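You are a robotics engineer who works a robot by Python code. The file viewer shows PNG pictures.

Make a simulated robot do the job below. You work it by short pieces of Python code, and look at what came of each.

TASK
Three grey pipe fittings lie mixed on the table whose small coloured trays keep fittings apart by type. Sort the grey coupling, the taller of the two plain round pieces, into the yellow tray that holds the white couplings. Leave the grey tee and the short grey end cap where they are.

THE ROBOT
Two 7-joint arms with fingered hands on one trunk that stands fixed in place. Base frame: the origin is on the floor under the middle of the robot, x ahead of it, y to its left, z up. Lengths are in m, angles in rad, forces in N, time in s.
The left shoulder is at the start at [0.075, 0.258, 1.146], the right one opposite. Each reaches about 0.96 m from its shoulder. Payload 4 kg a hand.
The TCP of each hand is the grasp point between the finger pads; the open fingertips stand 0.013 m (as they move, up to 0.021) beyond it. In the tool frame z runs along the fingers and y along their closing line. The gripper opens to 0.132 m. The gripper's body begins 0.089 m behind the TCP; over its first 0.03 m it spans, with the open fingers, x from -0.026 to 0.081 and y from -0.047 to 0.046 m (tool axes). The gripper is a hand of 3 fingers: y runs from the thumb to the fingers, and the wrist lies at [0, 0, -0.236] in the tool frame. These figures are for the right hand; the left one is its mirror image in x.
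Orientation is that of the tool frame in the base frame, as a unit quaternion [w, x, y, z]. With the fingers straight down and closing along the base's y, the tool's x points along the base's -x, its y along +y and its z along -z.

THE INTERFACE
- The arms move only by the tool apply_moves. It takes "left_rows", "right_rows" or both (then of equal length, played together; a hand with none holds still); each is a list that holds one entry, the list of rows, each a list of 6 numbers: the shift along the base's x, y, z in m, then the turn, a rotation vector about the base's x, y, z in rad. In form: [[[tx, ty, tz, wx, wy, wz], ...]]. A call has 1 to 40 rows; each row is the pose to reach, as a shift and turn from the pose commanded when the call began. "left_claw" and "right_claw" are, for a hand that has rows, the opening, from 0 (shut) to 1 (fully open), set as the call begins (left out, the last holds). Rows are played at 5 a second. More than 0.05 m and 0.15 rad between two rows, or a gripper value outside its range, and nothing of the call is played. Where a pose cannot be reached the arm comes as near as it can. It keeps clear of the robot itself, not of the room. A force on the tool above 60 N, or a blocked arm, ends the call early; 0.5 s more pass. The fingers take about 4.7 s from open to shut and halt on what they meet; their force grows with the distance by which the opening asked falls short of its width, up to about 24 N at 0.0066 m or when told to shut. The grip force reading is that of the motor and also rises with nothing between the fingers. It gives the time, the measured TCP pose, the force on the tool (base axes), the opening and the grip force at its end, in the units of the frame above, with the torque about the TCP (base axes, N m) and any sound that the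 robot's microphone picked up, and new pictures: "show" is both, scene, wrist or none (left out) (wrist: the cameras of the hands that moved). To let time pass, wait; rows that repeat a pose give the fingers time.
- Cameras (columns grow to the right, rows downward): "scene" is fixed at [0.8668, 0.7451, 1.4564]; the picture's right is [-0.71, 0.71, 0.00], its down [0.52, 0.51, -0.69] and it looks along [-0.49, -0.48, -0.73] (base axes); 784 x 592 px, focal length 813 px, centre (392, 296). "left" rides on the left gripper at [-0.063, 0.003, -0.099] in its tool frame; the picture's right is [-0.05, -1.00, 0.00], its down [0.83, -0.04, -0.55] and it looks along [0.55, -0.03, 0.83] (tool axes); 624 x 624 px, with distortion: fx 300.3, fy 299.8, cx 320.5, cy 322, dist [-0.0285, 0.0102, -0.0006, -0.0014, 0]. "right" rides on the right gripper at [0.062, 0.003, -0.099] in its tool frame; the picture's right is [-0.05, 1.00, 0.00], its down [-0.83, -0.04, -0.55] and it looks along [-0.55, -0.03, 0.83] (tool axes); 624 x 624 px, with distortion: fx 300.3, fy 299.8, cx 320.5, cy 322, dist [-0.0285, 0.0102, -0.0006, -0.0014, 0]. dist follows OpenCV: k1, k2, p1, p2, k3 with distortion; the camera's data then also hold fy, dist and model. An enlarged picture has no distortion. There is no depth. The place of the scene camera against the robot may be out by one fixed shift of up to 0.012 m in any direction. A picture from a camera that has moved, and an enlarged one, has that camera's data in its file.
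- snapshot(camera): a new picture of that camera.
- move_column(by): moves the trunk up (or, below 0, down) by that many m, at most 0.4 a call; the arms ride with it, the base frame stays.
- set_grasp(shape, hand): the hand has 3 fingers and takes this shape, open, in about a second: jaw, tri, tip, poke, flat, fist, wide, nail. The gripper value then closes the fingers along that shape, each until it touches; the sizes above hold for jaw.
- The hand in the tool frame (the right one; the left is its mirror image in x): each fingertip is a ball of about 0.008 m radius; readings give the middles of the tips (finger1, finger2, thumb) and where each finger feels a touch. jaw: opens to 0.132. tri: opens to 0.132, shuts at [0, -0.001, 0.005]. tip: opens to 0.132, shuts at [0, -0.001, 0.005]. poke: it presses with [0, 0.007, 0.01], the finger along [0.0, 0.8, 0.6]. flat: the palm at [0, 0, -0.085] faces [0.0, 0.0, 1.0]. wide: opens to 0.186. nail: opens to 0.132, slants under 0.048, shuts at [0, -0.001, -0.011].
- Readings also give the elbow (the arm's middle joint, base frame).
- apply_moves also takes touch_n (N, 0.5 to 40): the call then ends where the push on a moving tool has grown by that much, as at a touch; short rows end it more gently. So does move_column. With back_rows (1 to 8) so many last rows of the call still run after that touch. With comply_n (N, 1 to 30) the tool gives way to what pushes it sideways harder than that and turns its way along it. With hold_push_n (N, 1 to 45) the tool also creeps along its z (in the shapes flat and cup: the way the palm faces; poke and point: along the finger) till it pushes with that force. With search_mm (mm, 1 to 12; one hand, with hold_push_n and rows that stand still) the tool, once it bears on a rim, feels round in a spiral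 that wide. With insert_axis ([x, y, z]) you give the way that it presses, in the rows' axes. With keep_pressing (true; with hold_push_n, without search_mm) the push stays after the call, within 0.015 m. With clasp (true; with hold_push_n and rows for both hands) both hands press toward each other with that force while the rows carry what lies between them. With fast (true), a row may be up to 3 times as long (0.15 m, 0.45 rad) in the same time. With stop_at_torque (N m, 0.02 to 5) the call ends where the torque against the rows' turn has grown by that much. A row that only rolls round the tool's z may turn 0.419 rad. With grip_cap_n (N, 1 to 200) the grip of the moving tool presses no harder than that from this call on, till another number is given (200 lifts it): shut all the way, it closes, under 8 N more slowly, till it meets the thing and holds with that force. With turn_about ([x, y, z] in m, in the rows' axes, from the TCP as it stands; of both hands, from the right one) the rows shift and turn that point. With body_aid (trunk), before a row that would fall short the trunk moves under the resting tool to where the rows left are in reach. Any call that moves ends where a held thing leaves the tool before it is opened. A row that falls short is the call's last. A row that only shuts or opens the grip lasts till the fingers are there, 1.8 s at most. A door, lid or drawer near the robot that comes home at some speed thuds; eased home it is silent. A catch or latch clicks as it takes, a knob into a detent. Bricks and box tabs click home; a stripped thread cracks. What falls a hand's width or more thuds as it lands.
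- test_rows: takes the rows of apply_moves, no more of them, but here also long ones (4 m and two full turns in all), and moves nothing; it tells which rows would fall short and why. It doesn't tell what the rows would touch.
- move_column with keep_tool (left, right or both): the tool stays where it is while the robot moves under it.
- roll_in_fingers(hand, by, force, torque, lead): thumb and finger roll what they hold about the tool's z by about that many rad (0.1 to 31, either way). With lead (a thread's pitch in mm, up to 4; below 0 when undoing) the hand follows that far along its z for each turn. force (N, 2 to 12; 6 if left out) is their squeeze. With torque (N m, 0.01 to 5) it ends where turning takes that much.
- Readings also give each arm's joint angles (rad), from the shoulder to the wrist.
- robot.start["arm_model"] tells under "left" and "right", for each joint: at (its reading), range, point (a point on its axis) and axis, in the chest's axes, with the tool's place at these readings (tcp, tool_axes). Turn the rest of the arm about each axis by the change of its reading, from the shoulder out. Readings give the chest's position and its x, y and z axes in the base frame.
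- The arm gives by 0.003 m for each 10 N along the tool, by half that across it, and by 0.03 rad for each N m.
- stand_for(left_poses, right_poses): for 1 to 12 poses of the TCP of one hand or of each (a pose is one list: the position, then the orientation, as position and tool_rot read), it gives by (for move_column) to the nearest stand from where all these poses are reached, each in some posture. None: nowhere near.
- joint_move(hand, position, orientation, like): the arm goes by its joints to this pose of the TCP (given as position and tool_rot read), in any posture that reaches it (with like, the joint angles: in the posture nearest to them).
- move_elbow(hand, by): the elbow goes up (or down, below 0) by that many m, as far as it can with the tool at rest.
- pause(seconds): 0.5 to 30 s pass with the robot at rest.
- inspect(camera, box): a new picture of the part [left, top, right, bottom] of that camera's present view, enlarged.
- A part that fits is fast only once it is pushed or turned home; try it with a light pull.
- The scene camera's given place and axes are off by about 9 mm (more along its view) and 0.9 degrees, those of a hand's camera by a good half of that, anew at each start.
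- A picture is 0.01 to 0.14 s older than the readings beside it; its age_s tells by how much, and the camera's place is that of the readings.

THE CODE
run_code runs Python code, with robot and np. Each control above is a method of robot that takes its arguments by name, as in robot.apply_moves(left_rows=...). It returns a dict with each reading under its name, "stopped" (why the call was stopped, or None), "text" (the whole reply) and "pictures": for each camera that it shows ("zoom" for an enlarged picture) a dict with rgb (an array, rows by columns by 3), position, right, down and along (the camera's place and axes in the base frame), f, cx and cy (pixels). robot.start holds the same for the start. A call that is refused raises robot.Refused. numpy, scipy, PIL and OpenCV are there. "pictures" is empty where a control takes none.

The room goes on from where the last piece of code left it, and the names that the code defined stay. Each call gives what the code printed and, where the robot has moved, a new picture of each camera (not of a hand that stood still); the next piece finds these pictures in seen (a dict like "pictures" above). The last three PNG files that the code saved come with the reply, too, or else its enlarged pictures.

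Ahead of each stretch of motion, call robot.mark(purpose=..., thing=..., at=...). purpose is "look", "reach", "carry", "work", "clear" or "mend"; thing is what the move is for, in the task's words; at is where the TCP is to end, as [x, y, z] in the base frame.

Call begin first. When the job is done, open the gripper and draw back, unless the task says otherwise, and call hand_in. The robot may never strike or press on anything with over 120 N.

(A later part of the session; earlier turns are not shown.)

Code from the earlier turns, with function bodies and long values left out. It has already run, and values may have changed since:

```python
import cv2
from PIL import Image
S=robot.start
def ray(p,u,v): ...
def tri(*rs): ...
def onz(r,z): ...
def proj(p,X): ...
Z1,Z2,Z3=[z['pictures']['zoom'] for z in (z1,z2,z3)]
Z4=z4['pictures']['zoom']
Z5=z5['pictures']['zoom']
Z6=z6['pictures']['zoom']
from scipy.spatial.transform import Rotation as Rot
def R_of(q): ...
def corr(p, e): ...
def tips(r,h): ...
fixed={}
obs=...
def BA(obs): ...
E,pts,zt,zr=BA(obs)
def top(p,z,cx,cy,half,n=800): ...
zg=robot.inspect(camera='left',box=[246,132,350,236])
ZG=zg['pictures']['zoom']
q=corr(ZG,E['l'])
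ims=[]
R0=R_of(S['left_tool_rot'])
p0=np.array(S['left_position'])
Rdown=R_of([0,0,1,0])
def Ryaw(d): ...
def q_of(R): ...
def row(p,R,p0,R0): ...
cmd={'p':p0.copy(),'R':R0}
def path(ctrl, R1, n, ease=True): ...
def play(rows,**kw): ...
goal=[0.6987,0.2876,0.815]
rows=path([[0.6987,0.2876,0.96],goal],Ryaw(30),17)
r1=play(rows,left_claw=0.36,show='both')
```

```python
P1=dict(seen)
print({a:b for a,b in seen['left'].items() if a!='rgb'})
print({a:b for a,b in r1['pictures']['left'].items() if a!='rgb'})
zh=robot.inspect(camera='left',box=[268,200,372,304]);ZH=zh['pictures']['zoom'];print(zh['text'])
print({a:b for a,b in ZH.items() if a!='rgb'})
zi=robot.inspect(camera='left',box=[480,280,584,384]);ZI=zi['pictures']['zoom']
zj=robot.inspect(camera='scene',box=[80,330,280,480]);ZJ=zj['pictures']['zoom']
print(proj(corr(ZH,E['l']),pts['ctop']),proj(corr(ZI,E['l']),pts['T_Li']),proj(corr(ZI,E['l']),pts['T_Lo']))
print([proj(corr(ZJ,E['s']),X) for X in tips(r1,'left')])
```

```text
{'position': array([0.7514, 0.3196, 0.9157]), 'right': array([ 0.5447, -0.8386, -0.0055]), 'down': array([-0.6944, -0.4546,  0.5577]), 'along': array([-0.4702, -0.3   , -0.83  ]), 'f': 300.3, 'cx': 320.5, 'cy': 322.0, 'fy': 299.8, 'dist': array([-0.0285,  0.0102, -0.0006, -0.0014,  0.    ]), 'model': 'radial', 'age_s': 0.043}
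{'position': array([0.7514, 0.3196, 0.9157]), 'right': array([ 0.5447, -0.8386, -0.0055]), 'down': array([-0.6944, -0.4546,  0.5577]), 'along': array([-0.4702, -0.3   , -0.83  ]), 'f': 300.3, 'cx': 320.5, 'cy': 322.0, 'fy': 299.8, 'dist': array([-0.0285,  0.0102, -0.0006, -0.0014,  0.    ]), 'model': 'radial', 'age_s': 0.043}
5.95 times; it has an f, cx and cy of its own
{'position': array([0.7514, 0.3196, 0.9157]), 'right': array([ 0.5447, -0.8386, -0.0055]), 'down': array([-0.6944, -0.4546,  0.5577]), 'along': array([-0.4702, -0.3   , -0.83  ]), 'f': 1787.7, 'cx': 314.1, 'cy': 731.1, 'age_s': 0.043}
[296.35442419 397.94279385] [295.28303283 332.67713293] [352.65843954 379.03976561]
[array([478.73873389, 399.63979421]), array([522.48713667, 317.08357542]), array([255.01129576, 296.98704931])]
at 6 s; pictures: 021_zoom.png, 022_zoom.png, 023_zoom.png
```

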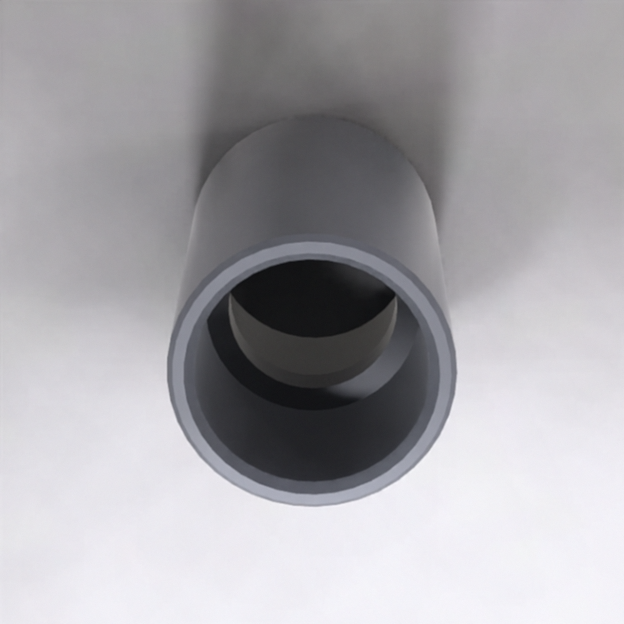

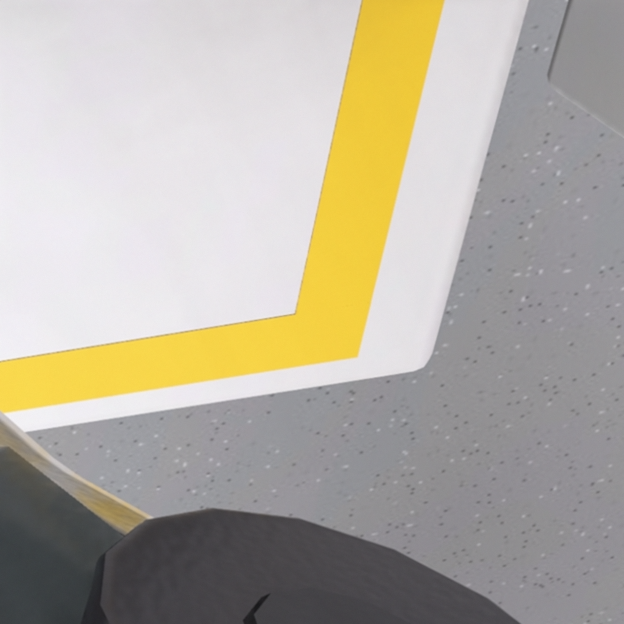

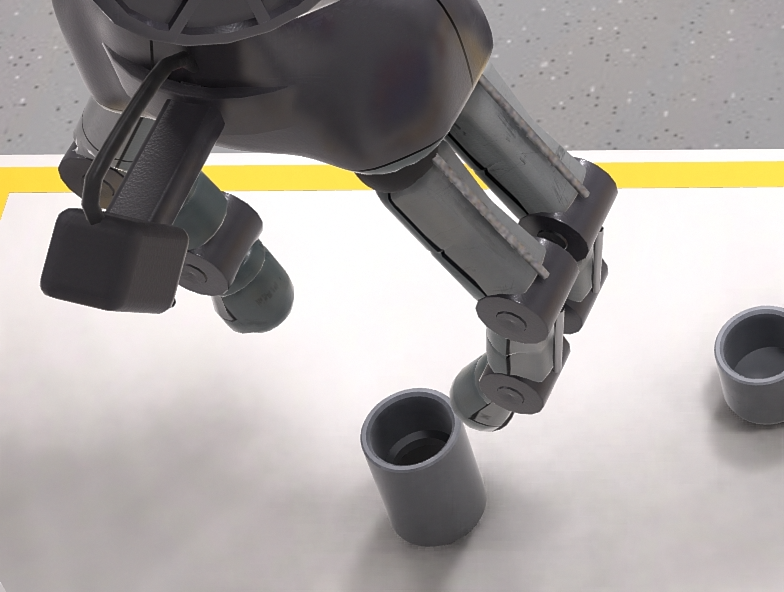

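```python
for i,X in enumerate(tips(r1,'left')): fixed['m%d'%i]=X
def circ(q,uvs,z):
    X=np.array([onz(ray(q,*uv),z)[:2] for uv in uvs])
    A=np.c_[2*X,np.ones(len(X))];s=np.linalg.lstsq(A,(X**2).sum(1),rcond=None)[0]
    return np.r_[s[:2],z],np.sqrt(s[2]+s[0]**2+s[1]**2)
rim=[(167,372),(457,368),(311,234),(313,507)]
q=corr(ZH,E['l']);c,rad=circ(q,rim,0.7734);uv=proj(q,c);print(c,rad,uv)
obs2=obs+[('l',ZH,'ctop',tuple(uv),.0005),('l',ZI,'T_Li',(296,314),.0007),('l',ZI,'T_Lo',(358,356),.0007),
('s',ZJ,'m0',(483,396),.001),('s',ZJ,'m2',(256,297),.001),
('l',P1['left'],'m0',(235,280),.0007),('l',P1['left'],'m1',(242,329),.0007),('l',P1['left'],'m2',(401,314),.0007)]
E,pts,zt,zr=BA(obs2)
q=corr(ZH,E['l'])
for z in (0.772,0.774,0.776,0.778): print(circ(q,rim,z))
for z in (0.738,0.74,0.742): print(circ(q,[(318,113),(200,195),(432,200),(240,142),(395,141)],z))
```

```text
[0.70099577 0.28755995 0.7734    ] 0.01216499347072867 [312.05108607 376.71558973]
cost 17.707114098313113 table 0.7359 0.0011 rim 0.7761
T_Li [0.7252 0.1177 0.7359] [0.0008 0.001  0.0011]
T_Lo [0.7249 0.1049 0.7359] [0.0008 0.0011 0.0011]
T_Ri [0.456  0.3863 0.7359] [0.0009 0.0009 0.0011]
T_Ro [0.4433 0.386  0.7358] [0.0009 0.0009 0.0011]
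Y0 [0.4356 0.5179 0.7761] [0.0013 0.0012 0.0024]
Y1 [0.3629 0.4457 0.7762] [0.0017 0.0014 0.0024]
Y2 [0.261  0.5463 0.7761] [0.0022 0.0014 0.0024]
Y3 [0.3353 0.6195 0.7761] [0.0018 0.0014 0.0024]
cap [0.6155 0.3207 0.7561] [0.0007 0.0008 0.0012]
ctop [0.6991 0.2866 0.7712] [0.0006 0.0006 0.0012]
res l l0 [ 0.3 -2. ]
{'s': array([ 0.0063, -0.0003,  0.0058, -0.0111, -0.01  ,  0.0065]), 'l': array([ 0.0004,  0.0009,  0.0013, -0.    , -0.002 ,  0.0058]), 'r': array([ 0.0045, -0.0014,  0.006 ,  0.0088,  0.0001, -0.0018])}
(array([0.69964665, 0.28678653, 0.772     ]), np.float64(0.012329113042217826))
(array([0.7003561 , 0.28722926, 0.774     ]), np.float64(0.01215682091631386))
(array([0.70106555, 0.28767198, 0.776     ]), np.float64(0.011984528790374777))
(array([0.701775  , 0.28811471, 0.778     ]), np.float64(0.011812236664417252))
(array([0.70036405, 0.28694887, 0.738     ]), np.float64(0.01220529209363174))
(array([0.70092921, 0.28730478, 0.74      ]), np.float64(0.012067471618494498))
(array([0.70149437, 0.28766069, 0.742     ]), np.float64(0.011929651143364906))
at 6 s; pictures: none, as the robot has not moved
```

```python
def totool(r,X): return R_of(r['left_tool_rot']).inv().apply(np.array(X)-np.array(r['left_position']))
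qL=corr(P1['left'],E['l']);qS=corr(ZJ,E['s'])
for n,a,b in (('thumb dip',(441,322),(193,275)),('f1 dip',(176,280),(509,396)),('f1 pip',(85,341),(510,320))):
    X,e=tri(ray(qL,*a),ray(qS,*b));print(n,totool(r1,X).round(4),e)
# tray geometry from the start view, with the new fit
q=corr(ZG,E['l'])
im,px=top(q,zr,0.39,0.518,0.05,n=700);Image.fromarray(im).save('t0.png')
im,px=top(q,zt+0.015,0.39,0.518,0.05,n=700);Image.fromarray(im).save('t1.png')
# height of white couplings
print('white end',tri(ray(corr(Z3,E['s']),166,330),ray(corr(Z4,E['l']),420,216)),tri(ray(corr(Z3,E['s']),451,265),ray(corr(Z4,E['l']),300,420)),tri(ray(corr(Z3,E['s']),285,246),ray(corr(Z4,E['l']),399,352)))
print('tray base',onz(ray(corr(Z3,E['s']),400,511),zt),onz(ray(corr(Z3,E['s']),400,449),zr),onz(ray(corr(Z3,E['s']),400,432),zr))
```

```text
thumb dip [-0.0062 -0.043  -0.0084] [0.0, 0.0]
f1 dip [-0.0201  0.0456 -0.011 ] [0.0003, 0.0003]
f1 pip [-0.0205  0.0524 -0.0442] [0.0, 0.0]
white end (array([0.3856, 0.4975, 0.7522]), [0.0001, 0.0001]) (array([0.3166, 0.5372, 0.7514]), [0.0001, 0.0001]) (array([0.3422, 0.503 , 0.7521]), [0.0002, 0.0002])
tray base [0.37817424 0.56775868 0.73589974] [0.39059868 0.56762245 0.77613538] [0.38651931 0.56477882 0.77613538]
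at 6 s; pictures: t0.png, t1.png
```

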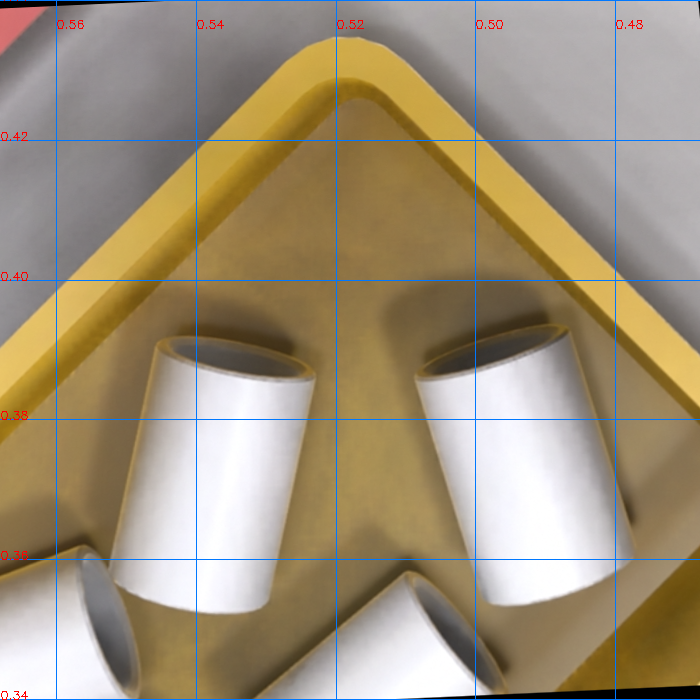

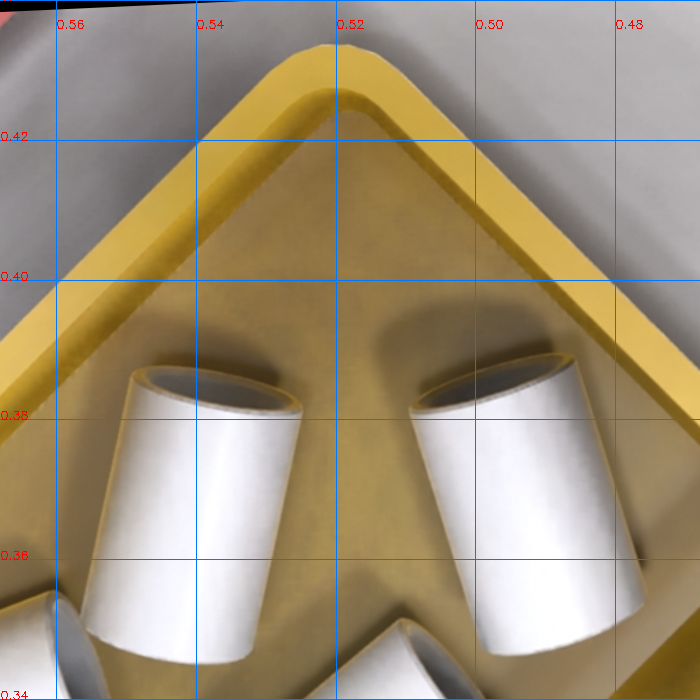

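```python
g=np.array([0.7004,0.2849,0.7707])
cmd['p']=np.array(r1['left_position'])
robot.mark(purpose='reach',thing='grey coupling',at=g.tolist())
rows=path([[g[0],g[1],0.80],g],cmd['R'],6)
r2=play(rows,left_claw=0.29,show='both')
P2=r2['pictures']
zk=robot.inspect(camera='left',box=[220,210,420,410]);ZK=zk['pictures']['zoom']
zl=robot.inspect(camera='scene',box=[120,390,260,495]);ZL=zl['pictures']['zoom']
print(totool(r2,[0.6994,0.2866,0.7712]))
```

```text
t: 7.7
left_position: [0.7012, 0.2852, 0.7689]
left_tool_rot: [-0.002, -0.259, 0.966, 0.002]
left_force: [-0.5, 0.6, -0.3]
left_ft_torque: [-0.02, 0.01, 0.0]
left_width: 0.0374
left_grip_force: 0.0
left_shape: jaw
left_fingertips: [[-0.0113, 0.0265, 0.0057], [0.0119, 0.0268, 0.0059], [0.0004, -0.0279, 0.0037]]
left_joint angles: [1.511, 0.627, -1.47, 0.949, -1.714, 1.41, -0.724]
left_elbow: [0.3604, 0.4339, 1.0743]
right_position: [0.5591, 0.0837, 1.0461]
right_tool_rot: [-0.001, 0.0, 1.0, -0.001]
right_force: [-0.1, -0.2, 0.1]
right_ft_torque: [0.0, 0.0, -0.02]
right_width: 0.1319
right_grip_force: 0.0
right_shape: jaw
right_fingertips: [[0.0121, 0.0736, 0.0046], [-0.0122, 0.0737, 0.0054], [0.0002, -0.0753, 0.0042]]
right_joint angles: [1.676, 0.035, -1.115, 1.532, 1.445, -2.016, -0.126]
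right_elbow: [0.4167, -0.2436, 1.1304]
left joints allow a turn about the tool's z of: [2.269, -3.665]
trunk travel left (down, up): [-0.184, 0.278]
chest position: [0.0428, 0.0023, 1.1534]
chest axes: [[0.9795, -0.0003, -0.2013], [0.0, 1.0, -0.0015], [0.2013, 0.0014, 0.9795]]
[ 0.00086467  0.00212394 -0.00228719]
at 8 s; pictures: scene, left, 025_zoom.png, 026_zoom.png
```

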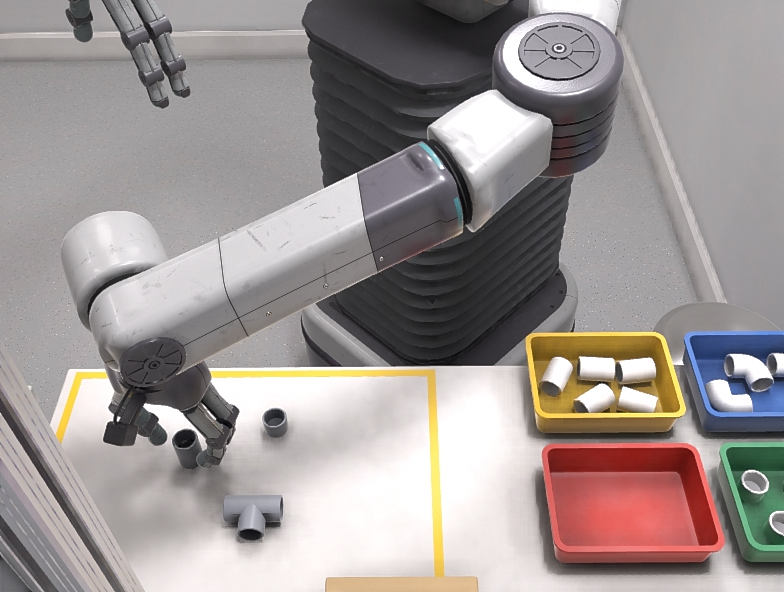

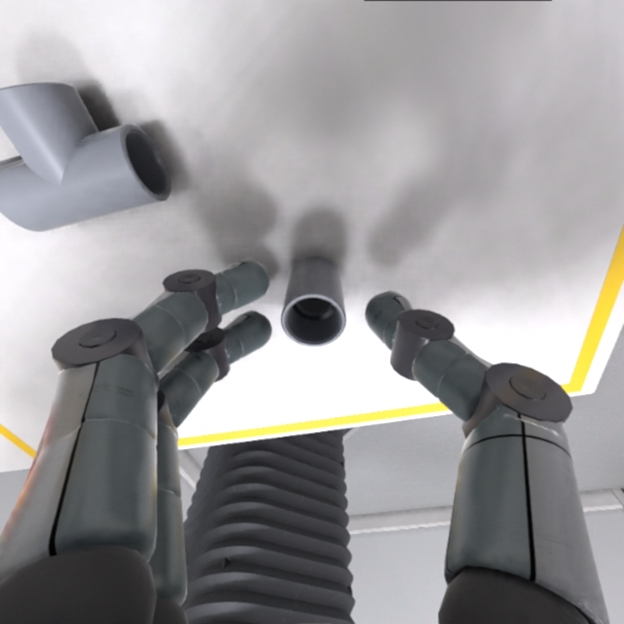

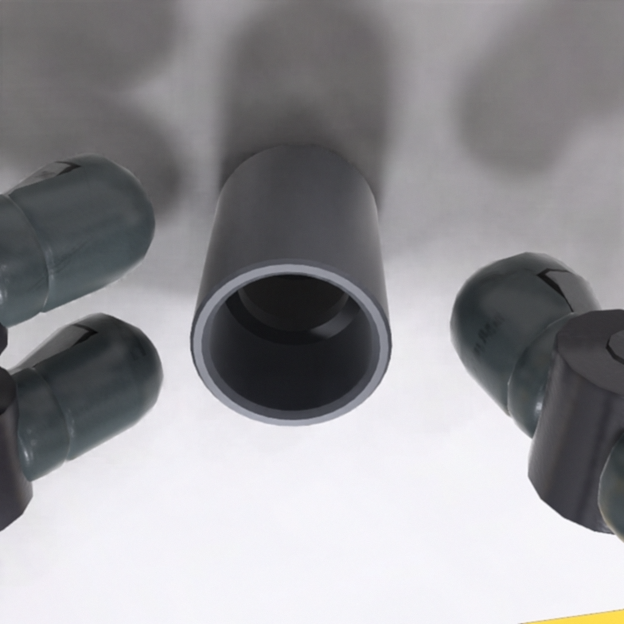

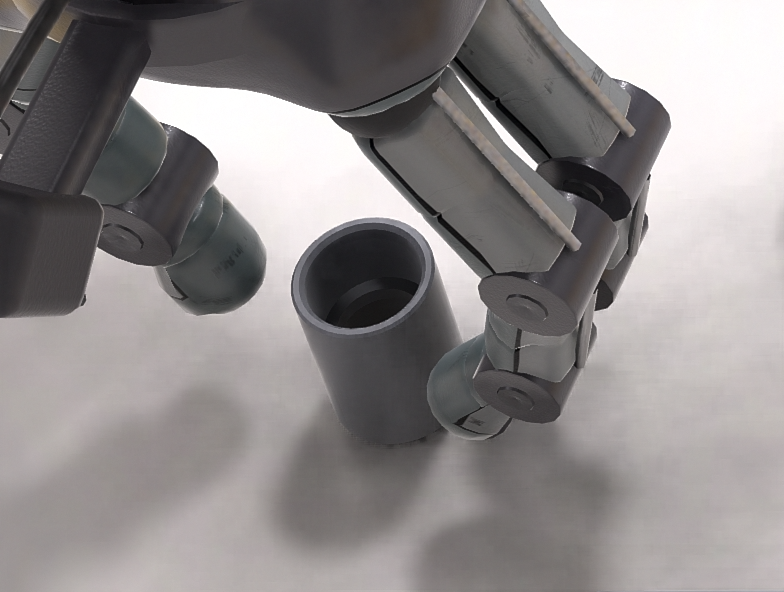

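```python
rim2=[(191,342),(392,342),(291,259),(292,426)]
for z in (0.768,0.770,0.772,0.774):
    a=circ(corr(ZK,E['l']),rim2,z);b=circ(corr(ZH,E['l']),rim,z);c=circ(corr(ZL,E['s']),[(291,287),(436,266),(378,217),(350,336)],z)
    print(z,a,b,c,totool(r2,a[0]).round(4))
print([proj(corr(ZK,E['l']),X) for X in tips(r2,'left')])
print([proj(corr(ZL,E['s']),X) for X in tips(r2,'left')])
```

```text
0.768 (array([0.69511149, 0.28514007, 0.768     ]), np.float64(0.012810838673679234)) (array([0.69822776, 0.28590108, 0.768     ]), np.float64(0.012673697294090933)) (array([0.69807145, 0.28427001, 0.768     ]), np.float64(0.012467528688724283)) [0.0053 0.003  0.0009]
0.77 (array([0.69627353, 0.2858119 , 0.77      ]), np.float64(0.012551038842100662)) (array([0.6989372 , 0.28634381, 0.77      ]), np.float64(0.012501405168158062)) (array([0.69854287, 0.28562095, 0.77      ]), np.float64(0.012431094251593083)) [ 0.004   0.003  -0.0011]
0.772 (array([0.69743558, 0.28648372, 0.772     ]), np.float64(0.012291239010457053)) (array([0.69964665, 0.28678653, 0.772     ]), np.float64(0.012329113042217826)) (array([0.69901428, 0.28697189, 0.772     ]), np.float64(0.012394659814488972)) [ 0.0026  0.003  -0.0031]
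0.774 (array([0.69859762, 0.28715555, 0.774     ]), np.float64(0.012031439178882032)) (array([0.7003561 , 0.28722926, 0.774     ]), np.float64(0.01215682091631386)) (array([0.69948569, 0.28832283, 0.774     ]), np.float64(0.012358225377377375)) [ 0.0013  0.003  -0.0051]
[array([102.96145489, 205.30179126]), array([114.91838932, 361.50442655]), array([533.89777158, 312.30007668])]
[array([469.76408406, 391.18445506]), array([525.01080063, 281.70949558]), array([212.26495982, 263.23486568])]
at 8 s; pictures: none, as the robot has not moved
```

```python
d=[-0.0015,0.0,0.0017,0,0,0]
robot.mark(purpose='reach',thing='grey coupling',at=[0.6997,0.2852,0.7706])
r3=play([d,d,d],left_claw=0.0,grip_cap_n=6,show='both')
zk=robot.inspect(camera='left',box=[220,210,420,410]);ZK3=zk['pictures']['zoom']
zl=robot.inspect(camera='scene',box=[120,390,260,495]);ZL3=zl['pictures']['zoom']
```

```text
t: 8.8
left_position: [0.7006, 0.2855, 0.7719]
left_tool_rot: [-0.002, -0.259, 0.966, 0.001]
left_force: [0.1, -0.2, 0.0]
left_mean force: [0.22, -0.06, 0.34]
left_ft_torque: [-0.03, -0.01, 0.0]
left_width: 0.0157
left_grip_force: 5.7
left_shape: jaw
left_fingertips: [[-0.0124, 0.0175, 0.007], [0.012, 0.0174, 0.0062], [0.0007, -0.0199, 0.0057]]
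left_touch: [[-0.0079, 0.0111, 0.0058], [0.0066, 0.0111, 0.0059], [-0.0007, -0.012, 0.0051]]
left_joint angles: [1.513, 0.632, -1.468, 0.958, -1.714, 1.414, -0.719]
left_elbow: [0.3567, 0.4345, 1.0742]
right_position: [0.559, 0.0837, 1.0461]
right_tool_rot: [-0.001, 0.0, 1.0, -0.001]
right_force: [0.0, 0.2, -0.2]
right_mean force: [0.1, 0.47, -0.04]
right_ft_torque: [0.02, 0.03, 0.02]
right_width: 0.1319
right_grip_force: 0.1
right_shape: jaw
right_fingertips: [[0.0121, 0.0736, 0.0046], [-0.0122, 0.0737, 0.0054], [0.0002, -0.0753, 0.0042]]
right_joint angles: [1.676, 0.035, -1.117, 1.531, 1.445, -2.016, -0.126]
right_elbow: [0.4167, -0.2436, 1.1304]
left joints allow a turn about the tool's z of: [2.269, -3.665]
trunk travel left (down, up): [-0.184, 0.278]
chest position: [0.0426, 0.0023, 1.1534]
chest axes: [[0.9796, -0.0003, -0.2011], [0.0, 1.0, -0.0015], [0.2011, 0.0014, 0.9796]]
at 9 s; pictures: scene, left, 029_zoom.png, 030_zoom.png
```

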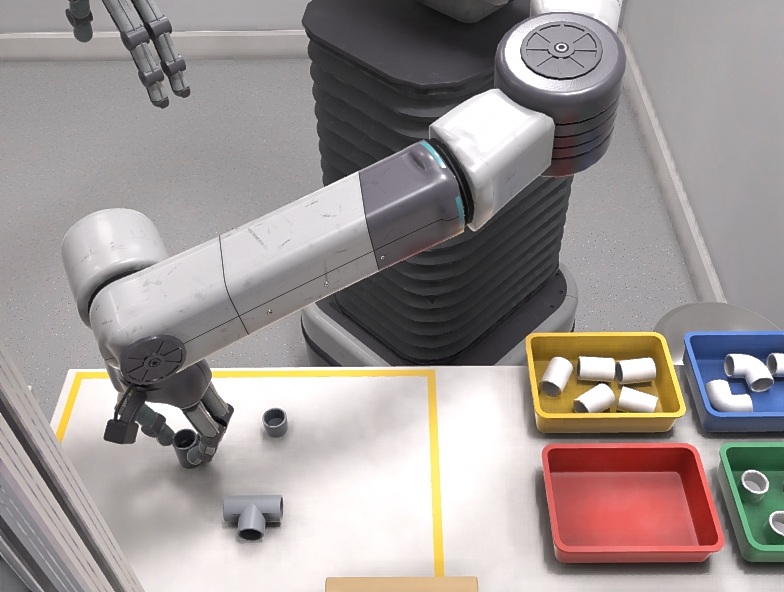

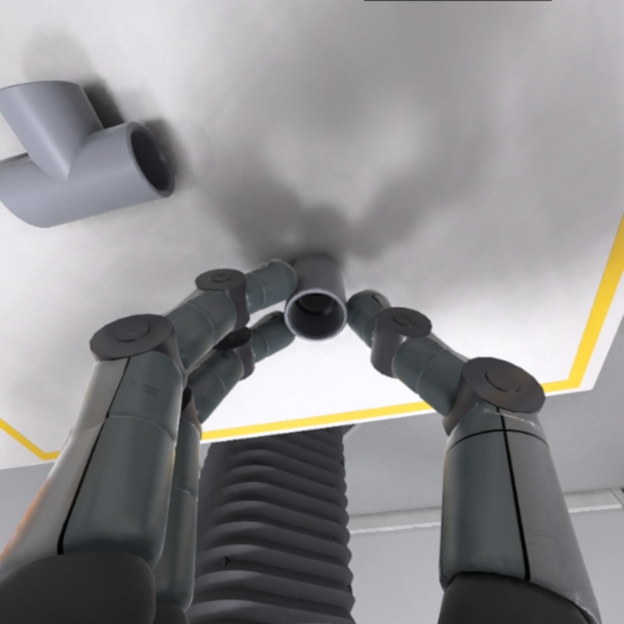

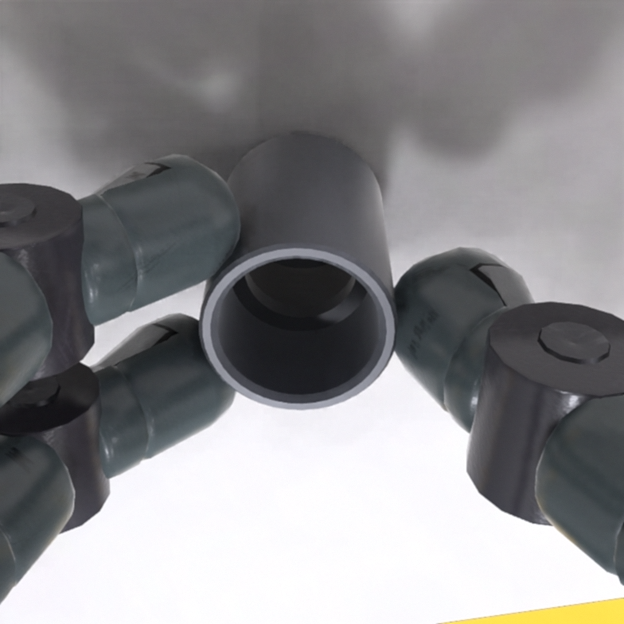

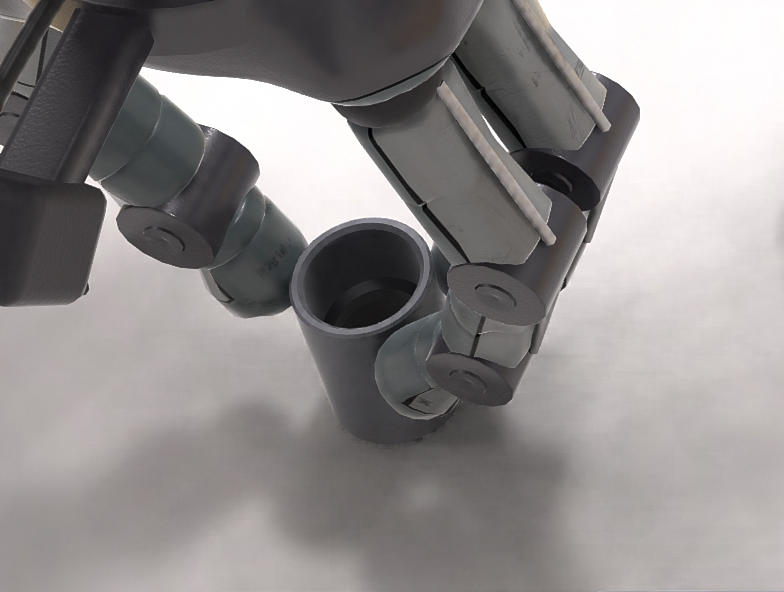

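```python
for n,a,b in (('thumb dip',(574,341),(163,241)),('f1 dip',(10,208),(466,382))):
    X,e=tri(ray(corr(ZK3,E['l']),*a),ray(corr(ZL3,E['s']),*b));print(n,totool(r3,X).round(4),e)
G=dict(zf=0.7393,zr=0.7765,cr=np.array([0.4335,0.5185]),cf=np.array([0.4265,0.5195]),
 whites=[(np.array([0.384,0.537,0.7518]),np.array([0.349,0.544,0.7518])),(np.array([0.3855,0.4975,0.7518]),np.array([0.351,0.4875,0.7518]))])
def sd_cyl(X,a,b,r=0.0124):
    L=np.linalg.norm(b-a);u=(b-a)/L;t=(X-a)@u
    dr=np.linalg.norm(X-a-t[:,None]*u,axis=1)-r;dz=np.abs(t-L/2)-L/2
    return np.minimum(np.maximum(dr,dz),0)+np.hypot(np.maximum(dr,0),np.maximum(dz,0))
def sd_wall(X):
    out=[]
    for n in (np.array([.7071,.7071]),np.array([.7071,-.7071])):
        s=np.clip((X[:,2]-G['zf'])/(G['zr']-G['zf']),0,1)
        w=(G['cf']@n)*(1-s)+(G['cr']@n)*s-X[:,:2]@n
        h=X[:,2]-G['zr']
        out.append(np.where(h>0,np.hypot(np.maximum(w,0),h),w))
    return np.minimum(*out)
def Rplace(t,yaw=90): return Rot.from_euler('y',-t,degrees=True)*Ryaw(yaw)
def clear(p,R,op=0.003,ct=np.array([0,0.0006,0.0]),cb=np.array([0,0.0006,0.0355])):
    seg=lambda a,b:np.linspace(a,b,12)
    th=np.r_[seg([0,-0.020-op,0.0055],[0,-0.033-op,-0.007]),seg([-0.003,-0.033-op,-0.007],[0.003,-0.033-op,-0.007])]
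    fi=np.r_[seg([-.0122,0.0175+op,0.0066],[-.0122,0.033+op,-0.009]),seg([.0122,0.0175+op,0.0066],[.0122,0.033+op,-0.009])]
    a=np.linspace(0,2*np.pi,48);cy=np.concatenate([c+0.0124*np.c_[np.cos(a),np.sin(a),0*a] for c in np.linspace(ct,cb,14)])
    th,fi,cy=[R.apply(v)+p for v in (th,fi,cy)]
    w=lambda X:min(sd_cyl(X,*ab).min() for ab in G['whites'])
    return np.array([sd_wall(th).min()-0.0088,w(fi)-0.008,sd_wall(cy).min(),w(cy),cy[:,2].min()-G['zf']])*1000
for t in (0,5,10,15,20):
    R=Rplace(t)
    for drop in (0,0.002,0.004):
        z=0.78-clear(np.array([.397,.518,.78]),R)[4]/1000+drop
        best=max(((clear(np.array([x,y,z]),R)[:4].min(),x,y) for x in np.arange(.385,.408,.001) for y in np.arange(.515,.521,.001)))
        print(t,drop,np.round(best[1:],4),round(z,4),clear(np.array([best[1],best[2],z]),R).round(1))
```

```text
thumb dip [-0.0141 -0.0231 -0.0242] [0.0004, 0.0004]
f1 dip [-0.0181  0.0318 -0.0086] [0.0008, 0.0008]
0 0 [0.388 0.518] 0.7748 [-2.  -1.2 14.2 -1.8  0. ]
0 0.002 [0.39  0.518] 0.7768 [-1.   0.3 13.1 -0.9  2. ]
0 0.004 [0.392 0.518] 0.7788 [-0.4  1.9 12.   0.1  4. ]
5 0 [0.388 0.517] 0.7758 [ 1.4 -1.4 11.6 -1.1  0. ]
5 0.002 [0.39  0.517] 0.7778 [ 1.3  0.1 10.5  0.1  2. ]
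5 0.004 [0.392 0.518] 0.7798 [ 1.7  1.2 10.1  1.6  4. ]
10 0 [0.386 0.516] 0.7765 [ 4.  -1.9 10.5 -1.7  0. ]
10 0.002 [0.387 0.517] 0.7785 [ 4.9 -0.6 10.8 -0.4  2. ]
10 0.004 [0.389 0.517] 0.7805 [4.6 1.  9.7 0.9 4. ]
15 0 [0.385 0.516] 0.777 [ 6.2 -2.9  9.4 -1.1  0. ]
15 0.002 [0.385 0.516] 0.779 [ 7.  -1.3  9.7 -1.1  2. ]
15 0.004 [0.386 0.517] 0.781 [ 7.7  0.1 10.   0.2  4. ]
20 0 [0.385 0.516] 0.7771 [ 7.3 -4.1  7.7 -0.1  0. ]
20 0.002 [0.385 0.516] 0.7791 [ 8.  -2.6  8.  -0.   2. ]
20 0.004 [0.385 0.516] 0.7811 [ 8.7 -1.   8.3  0.3  4. ]
at 9 s; pictures: none, as the robot has not moved
```

```python
cmd['p']=np.array(r3['left_position'])
robot.mark(purpose='carry',thing='grey coupling to the yellow tray',at=[0.393,0.5175,0.780])
rows=path([[0.7006,0.2855,0.90],[0.393,0.5175,0.90],[0.393,0.5175,0.825]],Rplace(8),20)
print(np.abs(np.diff(np.array([[0]*6]+rows),axis=0)).max(0))
t=robot.test_rows(left_rows=[rows]);print(t['text'])
if t['text'].startswith('every row'):
    r4=play(rows,show='both')
    zk=robot.inspect(camera='left',box=[190,140,450,400]);ZK4=zk['pictures']['zoom']
    zl=robot.inspect(camera='scene',box=[510,310,700,450]);ZL4=zl['pictures']['zoom']
```

```text
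[0.02789347 0.02103799 0.01585284 0.00571797 0.00990381 0.08177072]
every row is in reach
left fingertips at the last pose, as now bent (base frame): [[0.376, 0.53, 0.815], [0.376, 0.506, 0.815], [0.412, 0.518, 0.821]]
t: 13.3
left_position: [0.3908, 0.5171, 0.8231]
left_tool_rot: [-0.046, 0.706, -0.705, 0.047]
left_force: [0.0, 0.1, 1.1]
left_ft_torque: [-0.01, -0.02, 0.02]
left_width: 0.0175
left_grip_force: 5.3
left_shape: jaw
left_fingertips: [[-0.0125, 0.0158, 0.0052], [0.0124, 0.0159, 0.0051], [-0.0002, -0.0176, 0.0038]]
left_touch: [[-0.008, 0.0113, 0.0051], [0.0076, 0.0114, 0.0051], [0.0005, -0.012, 0.004]]
left_joint angles: [1.436, 1.876, -1.532, 1.991, -1.613, 1.143, 0.129]
left_elbow: [0.0033, 0.5921, 1.1709]
right_position: [0.5589, 0.0837, 1.0461]
right_tool_rot: [-0.001, 0.0, 1.0, -0.001]
right_force: [0.1, 0.2, 0.4]
right_ft_torque: [-0.02, -0.02, 0.01]
right_width: 0.1319
right_grip_force: 0.1
right_shape: jaw
right_fingertips: [[0.0121, 0.0736, 0.0046], [-0.0122, 0.0737, 0.0054], [0.0002, -0.0753, 0.0042]]
right_joint angles: [1.674, 0.037, -1.117, 1.527, 1.443, -2.014, -0.131]
right_elbow: [0.4174, -0.2415, 1.1304]
left joints allow a turn about the tool's z of: [3.142, -2.793]
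trunk travel left (down, up): [-0.184, 0.278]
chest position: [0.0406, 0.0027, 1.1535]
chest axes: [[0.9799, -0.0004, -0.1994], [-0.0001, 1.0, -0.0024], [0.1994, 0.0024, 0.9799]]
at 13 s; pictures: scene, left, 034_zoom.png, 035_zoom.png
```

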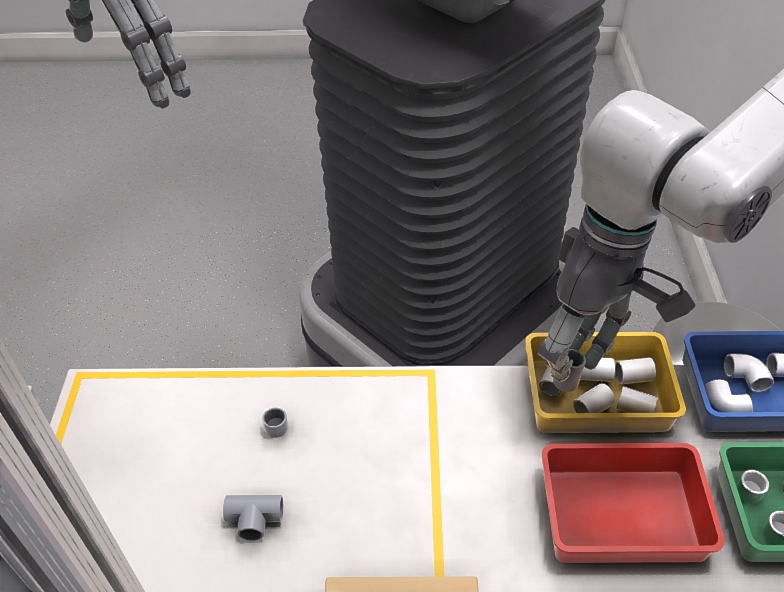

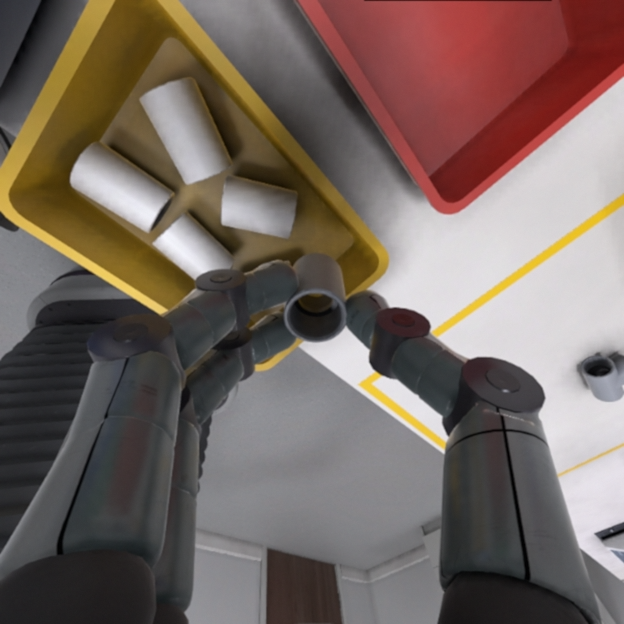

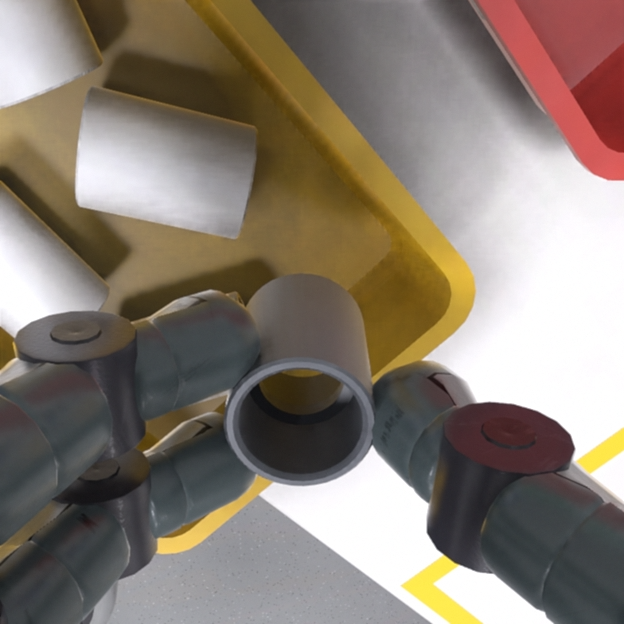

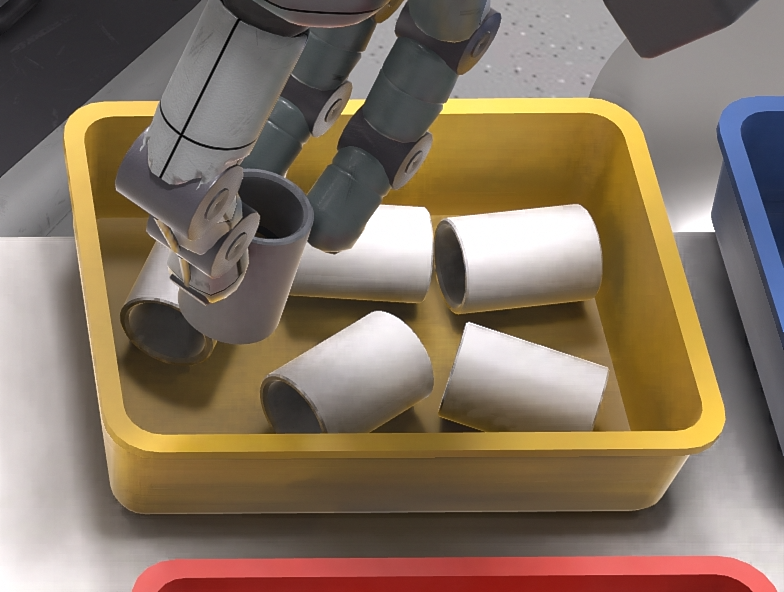

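```python
def ring(c,ax,r=0.0124):
    ax=ax/np.linalg.norm(ax);u=np.cross(ax,[0.3,0.5,0.8]);u/=np.linalg.norm(u);v=np.cross(ax,u);a=np.linspace(0,2*np.pi,40)
    return c+r*(np.cos(a)[:,None]*u+np.sin(a)[:,None]*v)
def overlay(q,r,name):
    im=np.ascontiguousarray(q['rgb']).copy()
    def pl(X,c): cv2.polylines(im,[np.array([proj(q,x) for x in X]).round().astype('i4')],False,c,1)
    for a,b in G['whites']:
        pl(ring(a,b-a),(255,0,0));pl(ring(b,b-a),(255,0,0))
    for c,z in ((G['cr'],G['zr']),(G['cf'],G['zf'])):
        pl([[c[0]-.06,c[1]+.06,z],[c[0],c[1],z],[c[0]-.06,c[1]-.06,z]],(0,0,255))
    R=R_of(r['left_tool_rot']);p=np.array(r['left_position'])
    for z in (0,0.0355): pl(ring(p+R.apply([0,0.0006,z]),R.apply([0,0,1])),(0,255,0))
    for n in ('T_Ro','T_Ri'): cv2.circle(im,tuple(int(v) for v in proj(q,pts[n])),2,(255,0,255))
    Image.fromarray(im).save(name)
overlay(corr(ZK4,E['l']),r4,'o1.png');overlay(corr(ZL4,E['s']),r4,'o2.png')
```

```text
at 13 s; pictures: o1.png, o2.png
```

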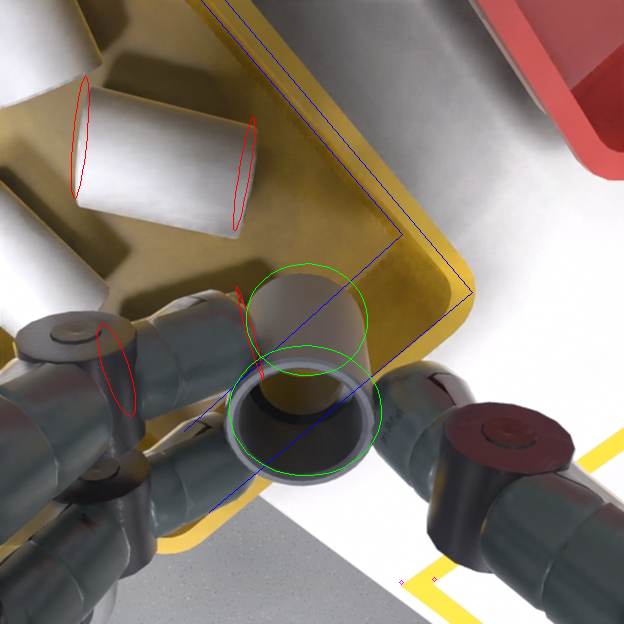

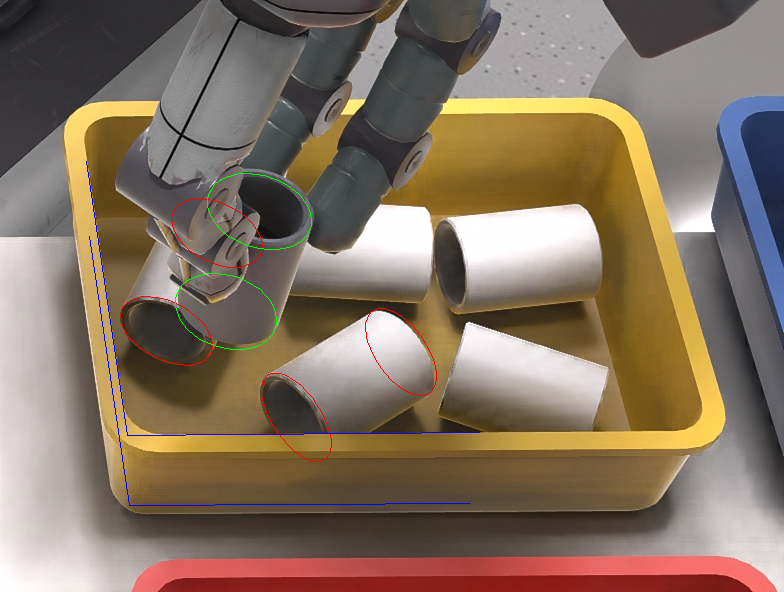

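```python
cmd['p']=np.array(r4['left_position'])
g=[0.3937,0.5174,0.7803]
robot.mark(purpose='carry',thing='grey coupling into the yellow tray',at=g)
rows=path([[g[0],g[1],0.81],g],cmd['R'],9)
r5=play(rows,touch_n=2.5,show='both')
zk=robot.inspect(camera='left',box=[190,160,450,420]);ZK5=zk['pictures']['zoom']
zl=robot.inspect(camera='scene',box=[510,330,660,445]);ZL5=zl['pictures']['zoom']
print(clear(np.array(r5['left_position']),R_of(r5['left_tool_rot'])).round(1))
```

```text
t: 15.7
left_position: [0.3945, 0.516, 0.7806]
left_tool_rot: [-0.049, 0.706, -0.705, 0.047]
left_force: [-0.6, 0.5, -0.1]
left_ft_torque: [0.0, -0.01, -0.03]
left_width: 0.0175
left_grip_force: 6.2
left_shape: jaw
left_fingertips: [[-0.0125, 0.0158, 0.0052], [0.0124, 0.0159, 0.0051], [-0.0002, -0.0176, 0.0038]]
left_touch: [[-0.0078, 0.0106, 0.0052], [0.0086, 0.0108, 0.0049], [-0.0003, -0.0121, 0.0025]]
left_joint angles: [1.381, 1.824, -1.587, 1.95, -1.656, 1.035, 0.152]
left_elbow: [0.0248, 0.5945, 1.166]
right_position: [0.5591, 0.0837, 1.046]
right_tool_rot: [-0.001, 0.0, 1.0, -0.001]
right_force: [0.2, 0.2, -0.3]
right_ft_torque: [-0.03, 0.03, 0.0]
right_width: 0.1319
right_grip_force: 0.0
right_shape: jaw
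right_fingertips: [[0.0121, 0.0736, 0.0046], [-0.0122, 0.0737, 0.0054], [0.0002, -0.0753, 0.0042]]
right_joint angles: [1.674, 0.037, -1.117, 1.527, 1.443, -2.014, -0.131]
right_elbow: [0.4174, -0.2415, 1.1304]
left joints allow a turn about the tool's z of: [3.142, -2.793]
trunk travel left (down, up): [-0.184, 0.278]
chest position: [0.0407, 0.0028, 1.1535]
chest axes: [[0.9799, -0.0005, -0.1995], [0.0, 1.0, -0.0025], [0.1995, 0.0025, 0.9799]]
[0.1 1.  6.  4.2 4.4]
at 16 s; pictures: scene, left, 038_zoom.png, 039_zoom.png
```

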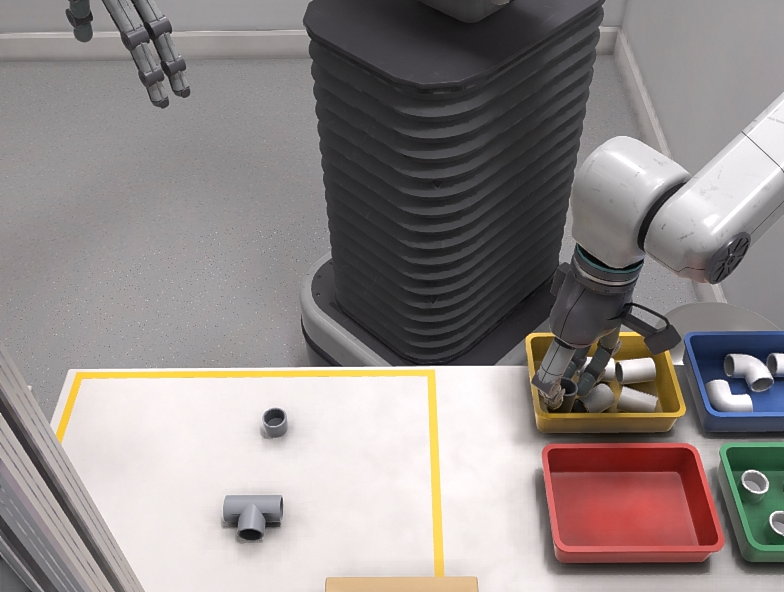

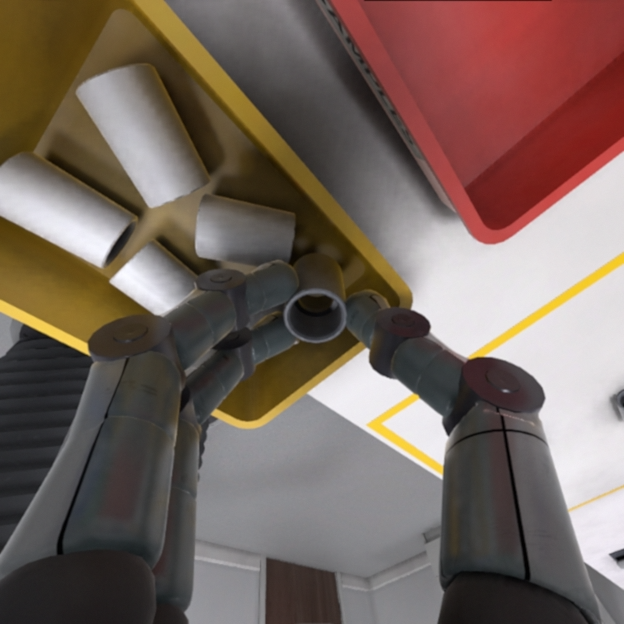

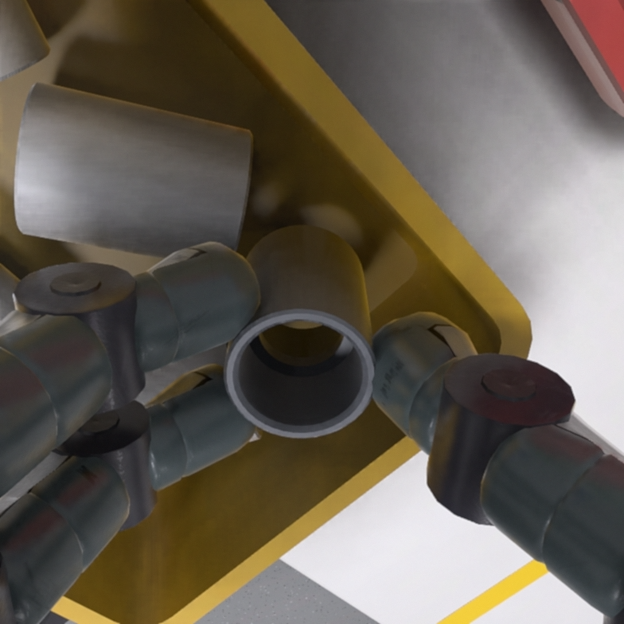

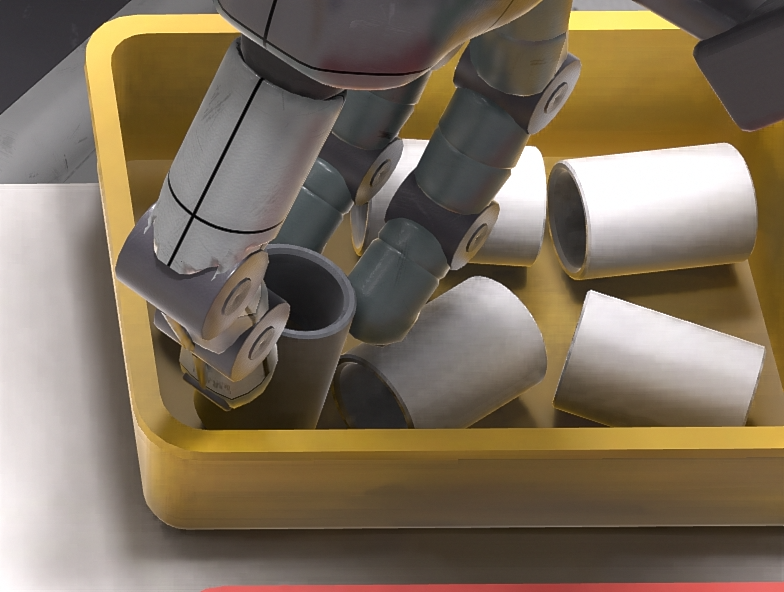

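```python
robot.mark(purpose='clear',thing='grey coupling in the yellow tray',at=[0.394,0.516,0.780])
d=[-0.0005,0,-0.0008,0,0,0]
r6=play([d,d],left_claw=0.215,show='both')
zk=robot.inspect(camera='left',box=[190,160,450,420])
zl=robot.inspect(camera='scene',box=[510,330,660,445])
```

```text
t: 17.0
left_position: [0.3945, 0.5177, 0.78]
left_tool_rot: [-0.049, 0.706, -0.705, 0.047]
left_force: [-0.3, 0.3, 0.0]
left_ft_torque: [-0.02, 0.01, 0.01]
left_width: 0.028
left_grip_force: 0.2
left_shape: jaw
left_fingertips: [[-0.0123, 0.0212, 0.0049], [0.0119, 0.0217, 0.0049], [0.0005, -0.0242, 0.0041]]
left_joint angles: [1.379, 1.822, -1.587, 1.95, -1.658, 1.033, 0.152]
left_elbow: [0.0248, 0.5945, 1.166]
right_position: [0.559, 0.0837, 1.046]
right_tool_rot: [-0.001, 0.0, 1.0, -0.001]
right_force: [-0.2, -0.6, 0.0]
right_ft_torque: [-0.01, 0.02, 0.03]
right_width: 0.1319
right_grip_force: 0.0
right_shape: jaw
right_fingertips: [[0.0121, 0.0736, 0.0046], [-0.0122, 0.0737, 0.0054], [0.0002, -0.0753, 0.0042]]
right_joint angles: [1.674, 0.037, -1.117, 1.527, 1.443, -2.014, -0.131]
right_elbow: [0.4174, -0.2415, 1.1304]
left joints allow a turn about the tool's z of: [3.142, -2.793]
trunk travel left (down, up): [-0.184, 0.278]
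chest position: [0.0406, 0.0027, 1.1535]
chest axes: [[0.9799, -0.0005, -0.1994], [0.0, 1.0, -0.0025], [0.1994, 0.0024, 0.9799]]
at 17 s; pictures: scene, left, 042_zoom.png, 043_zoom.png
```

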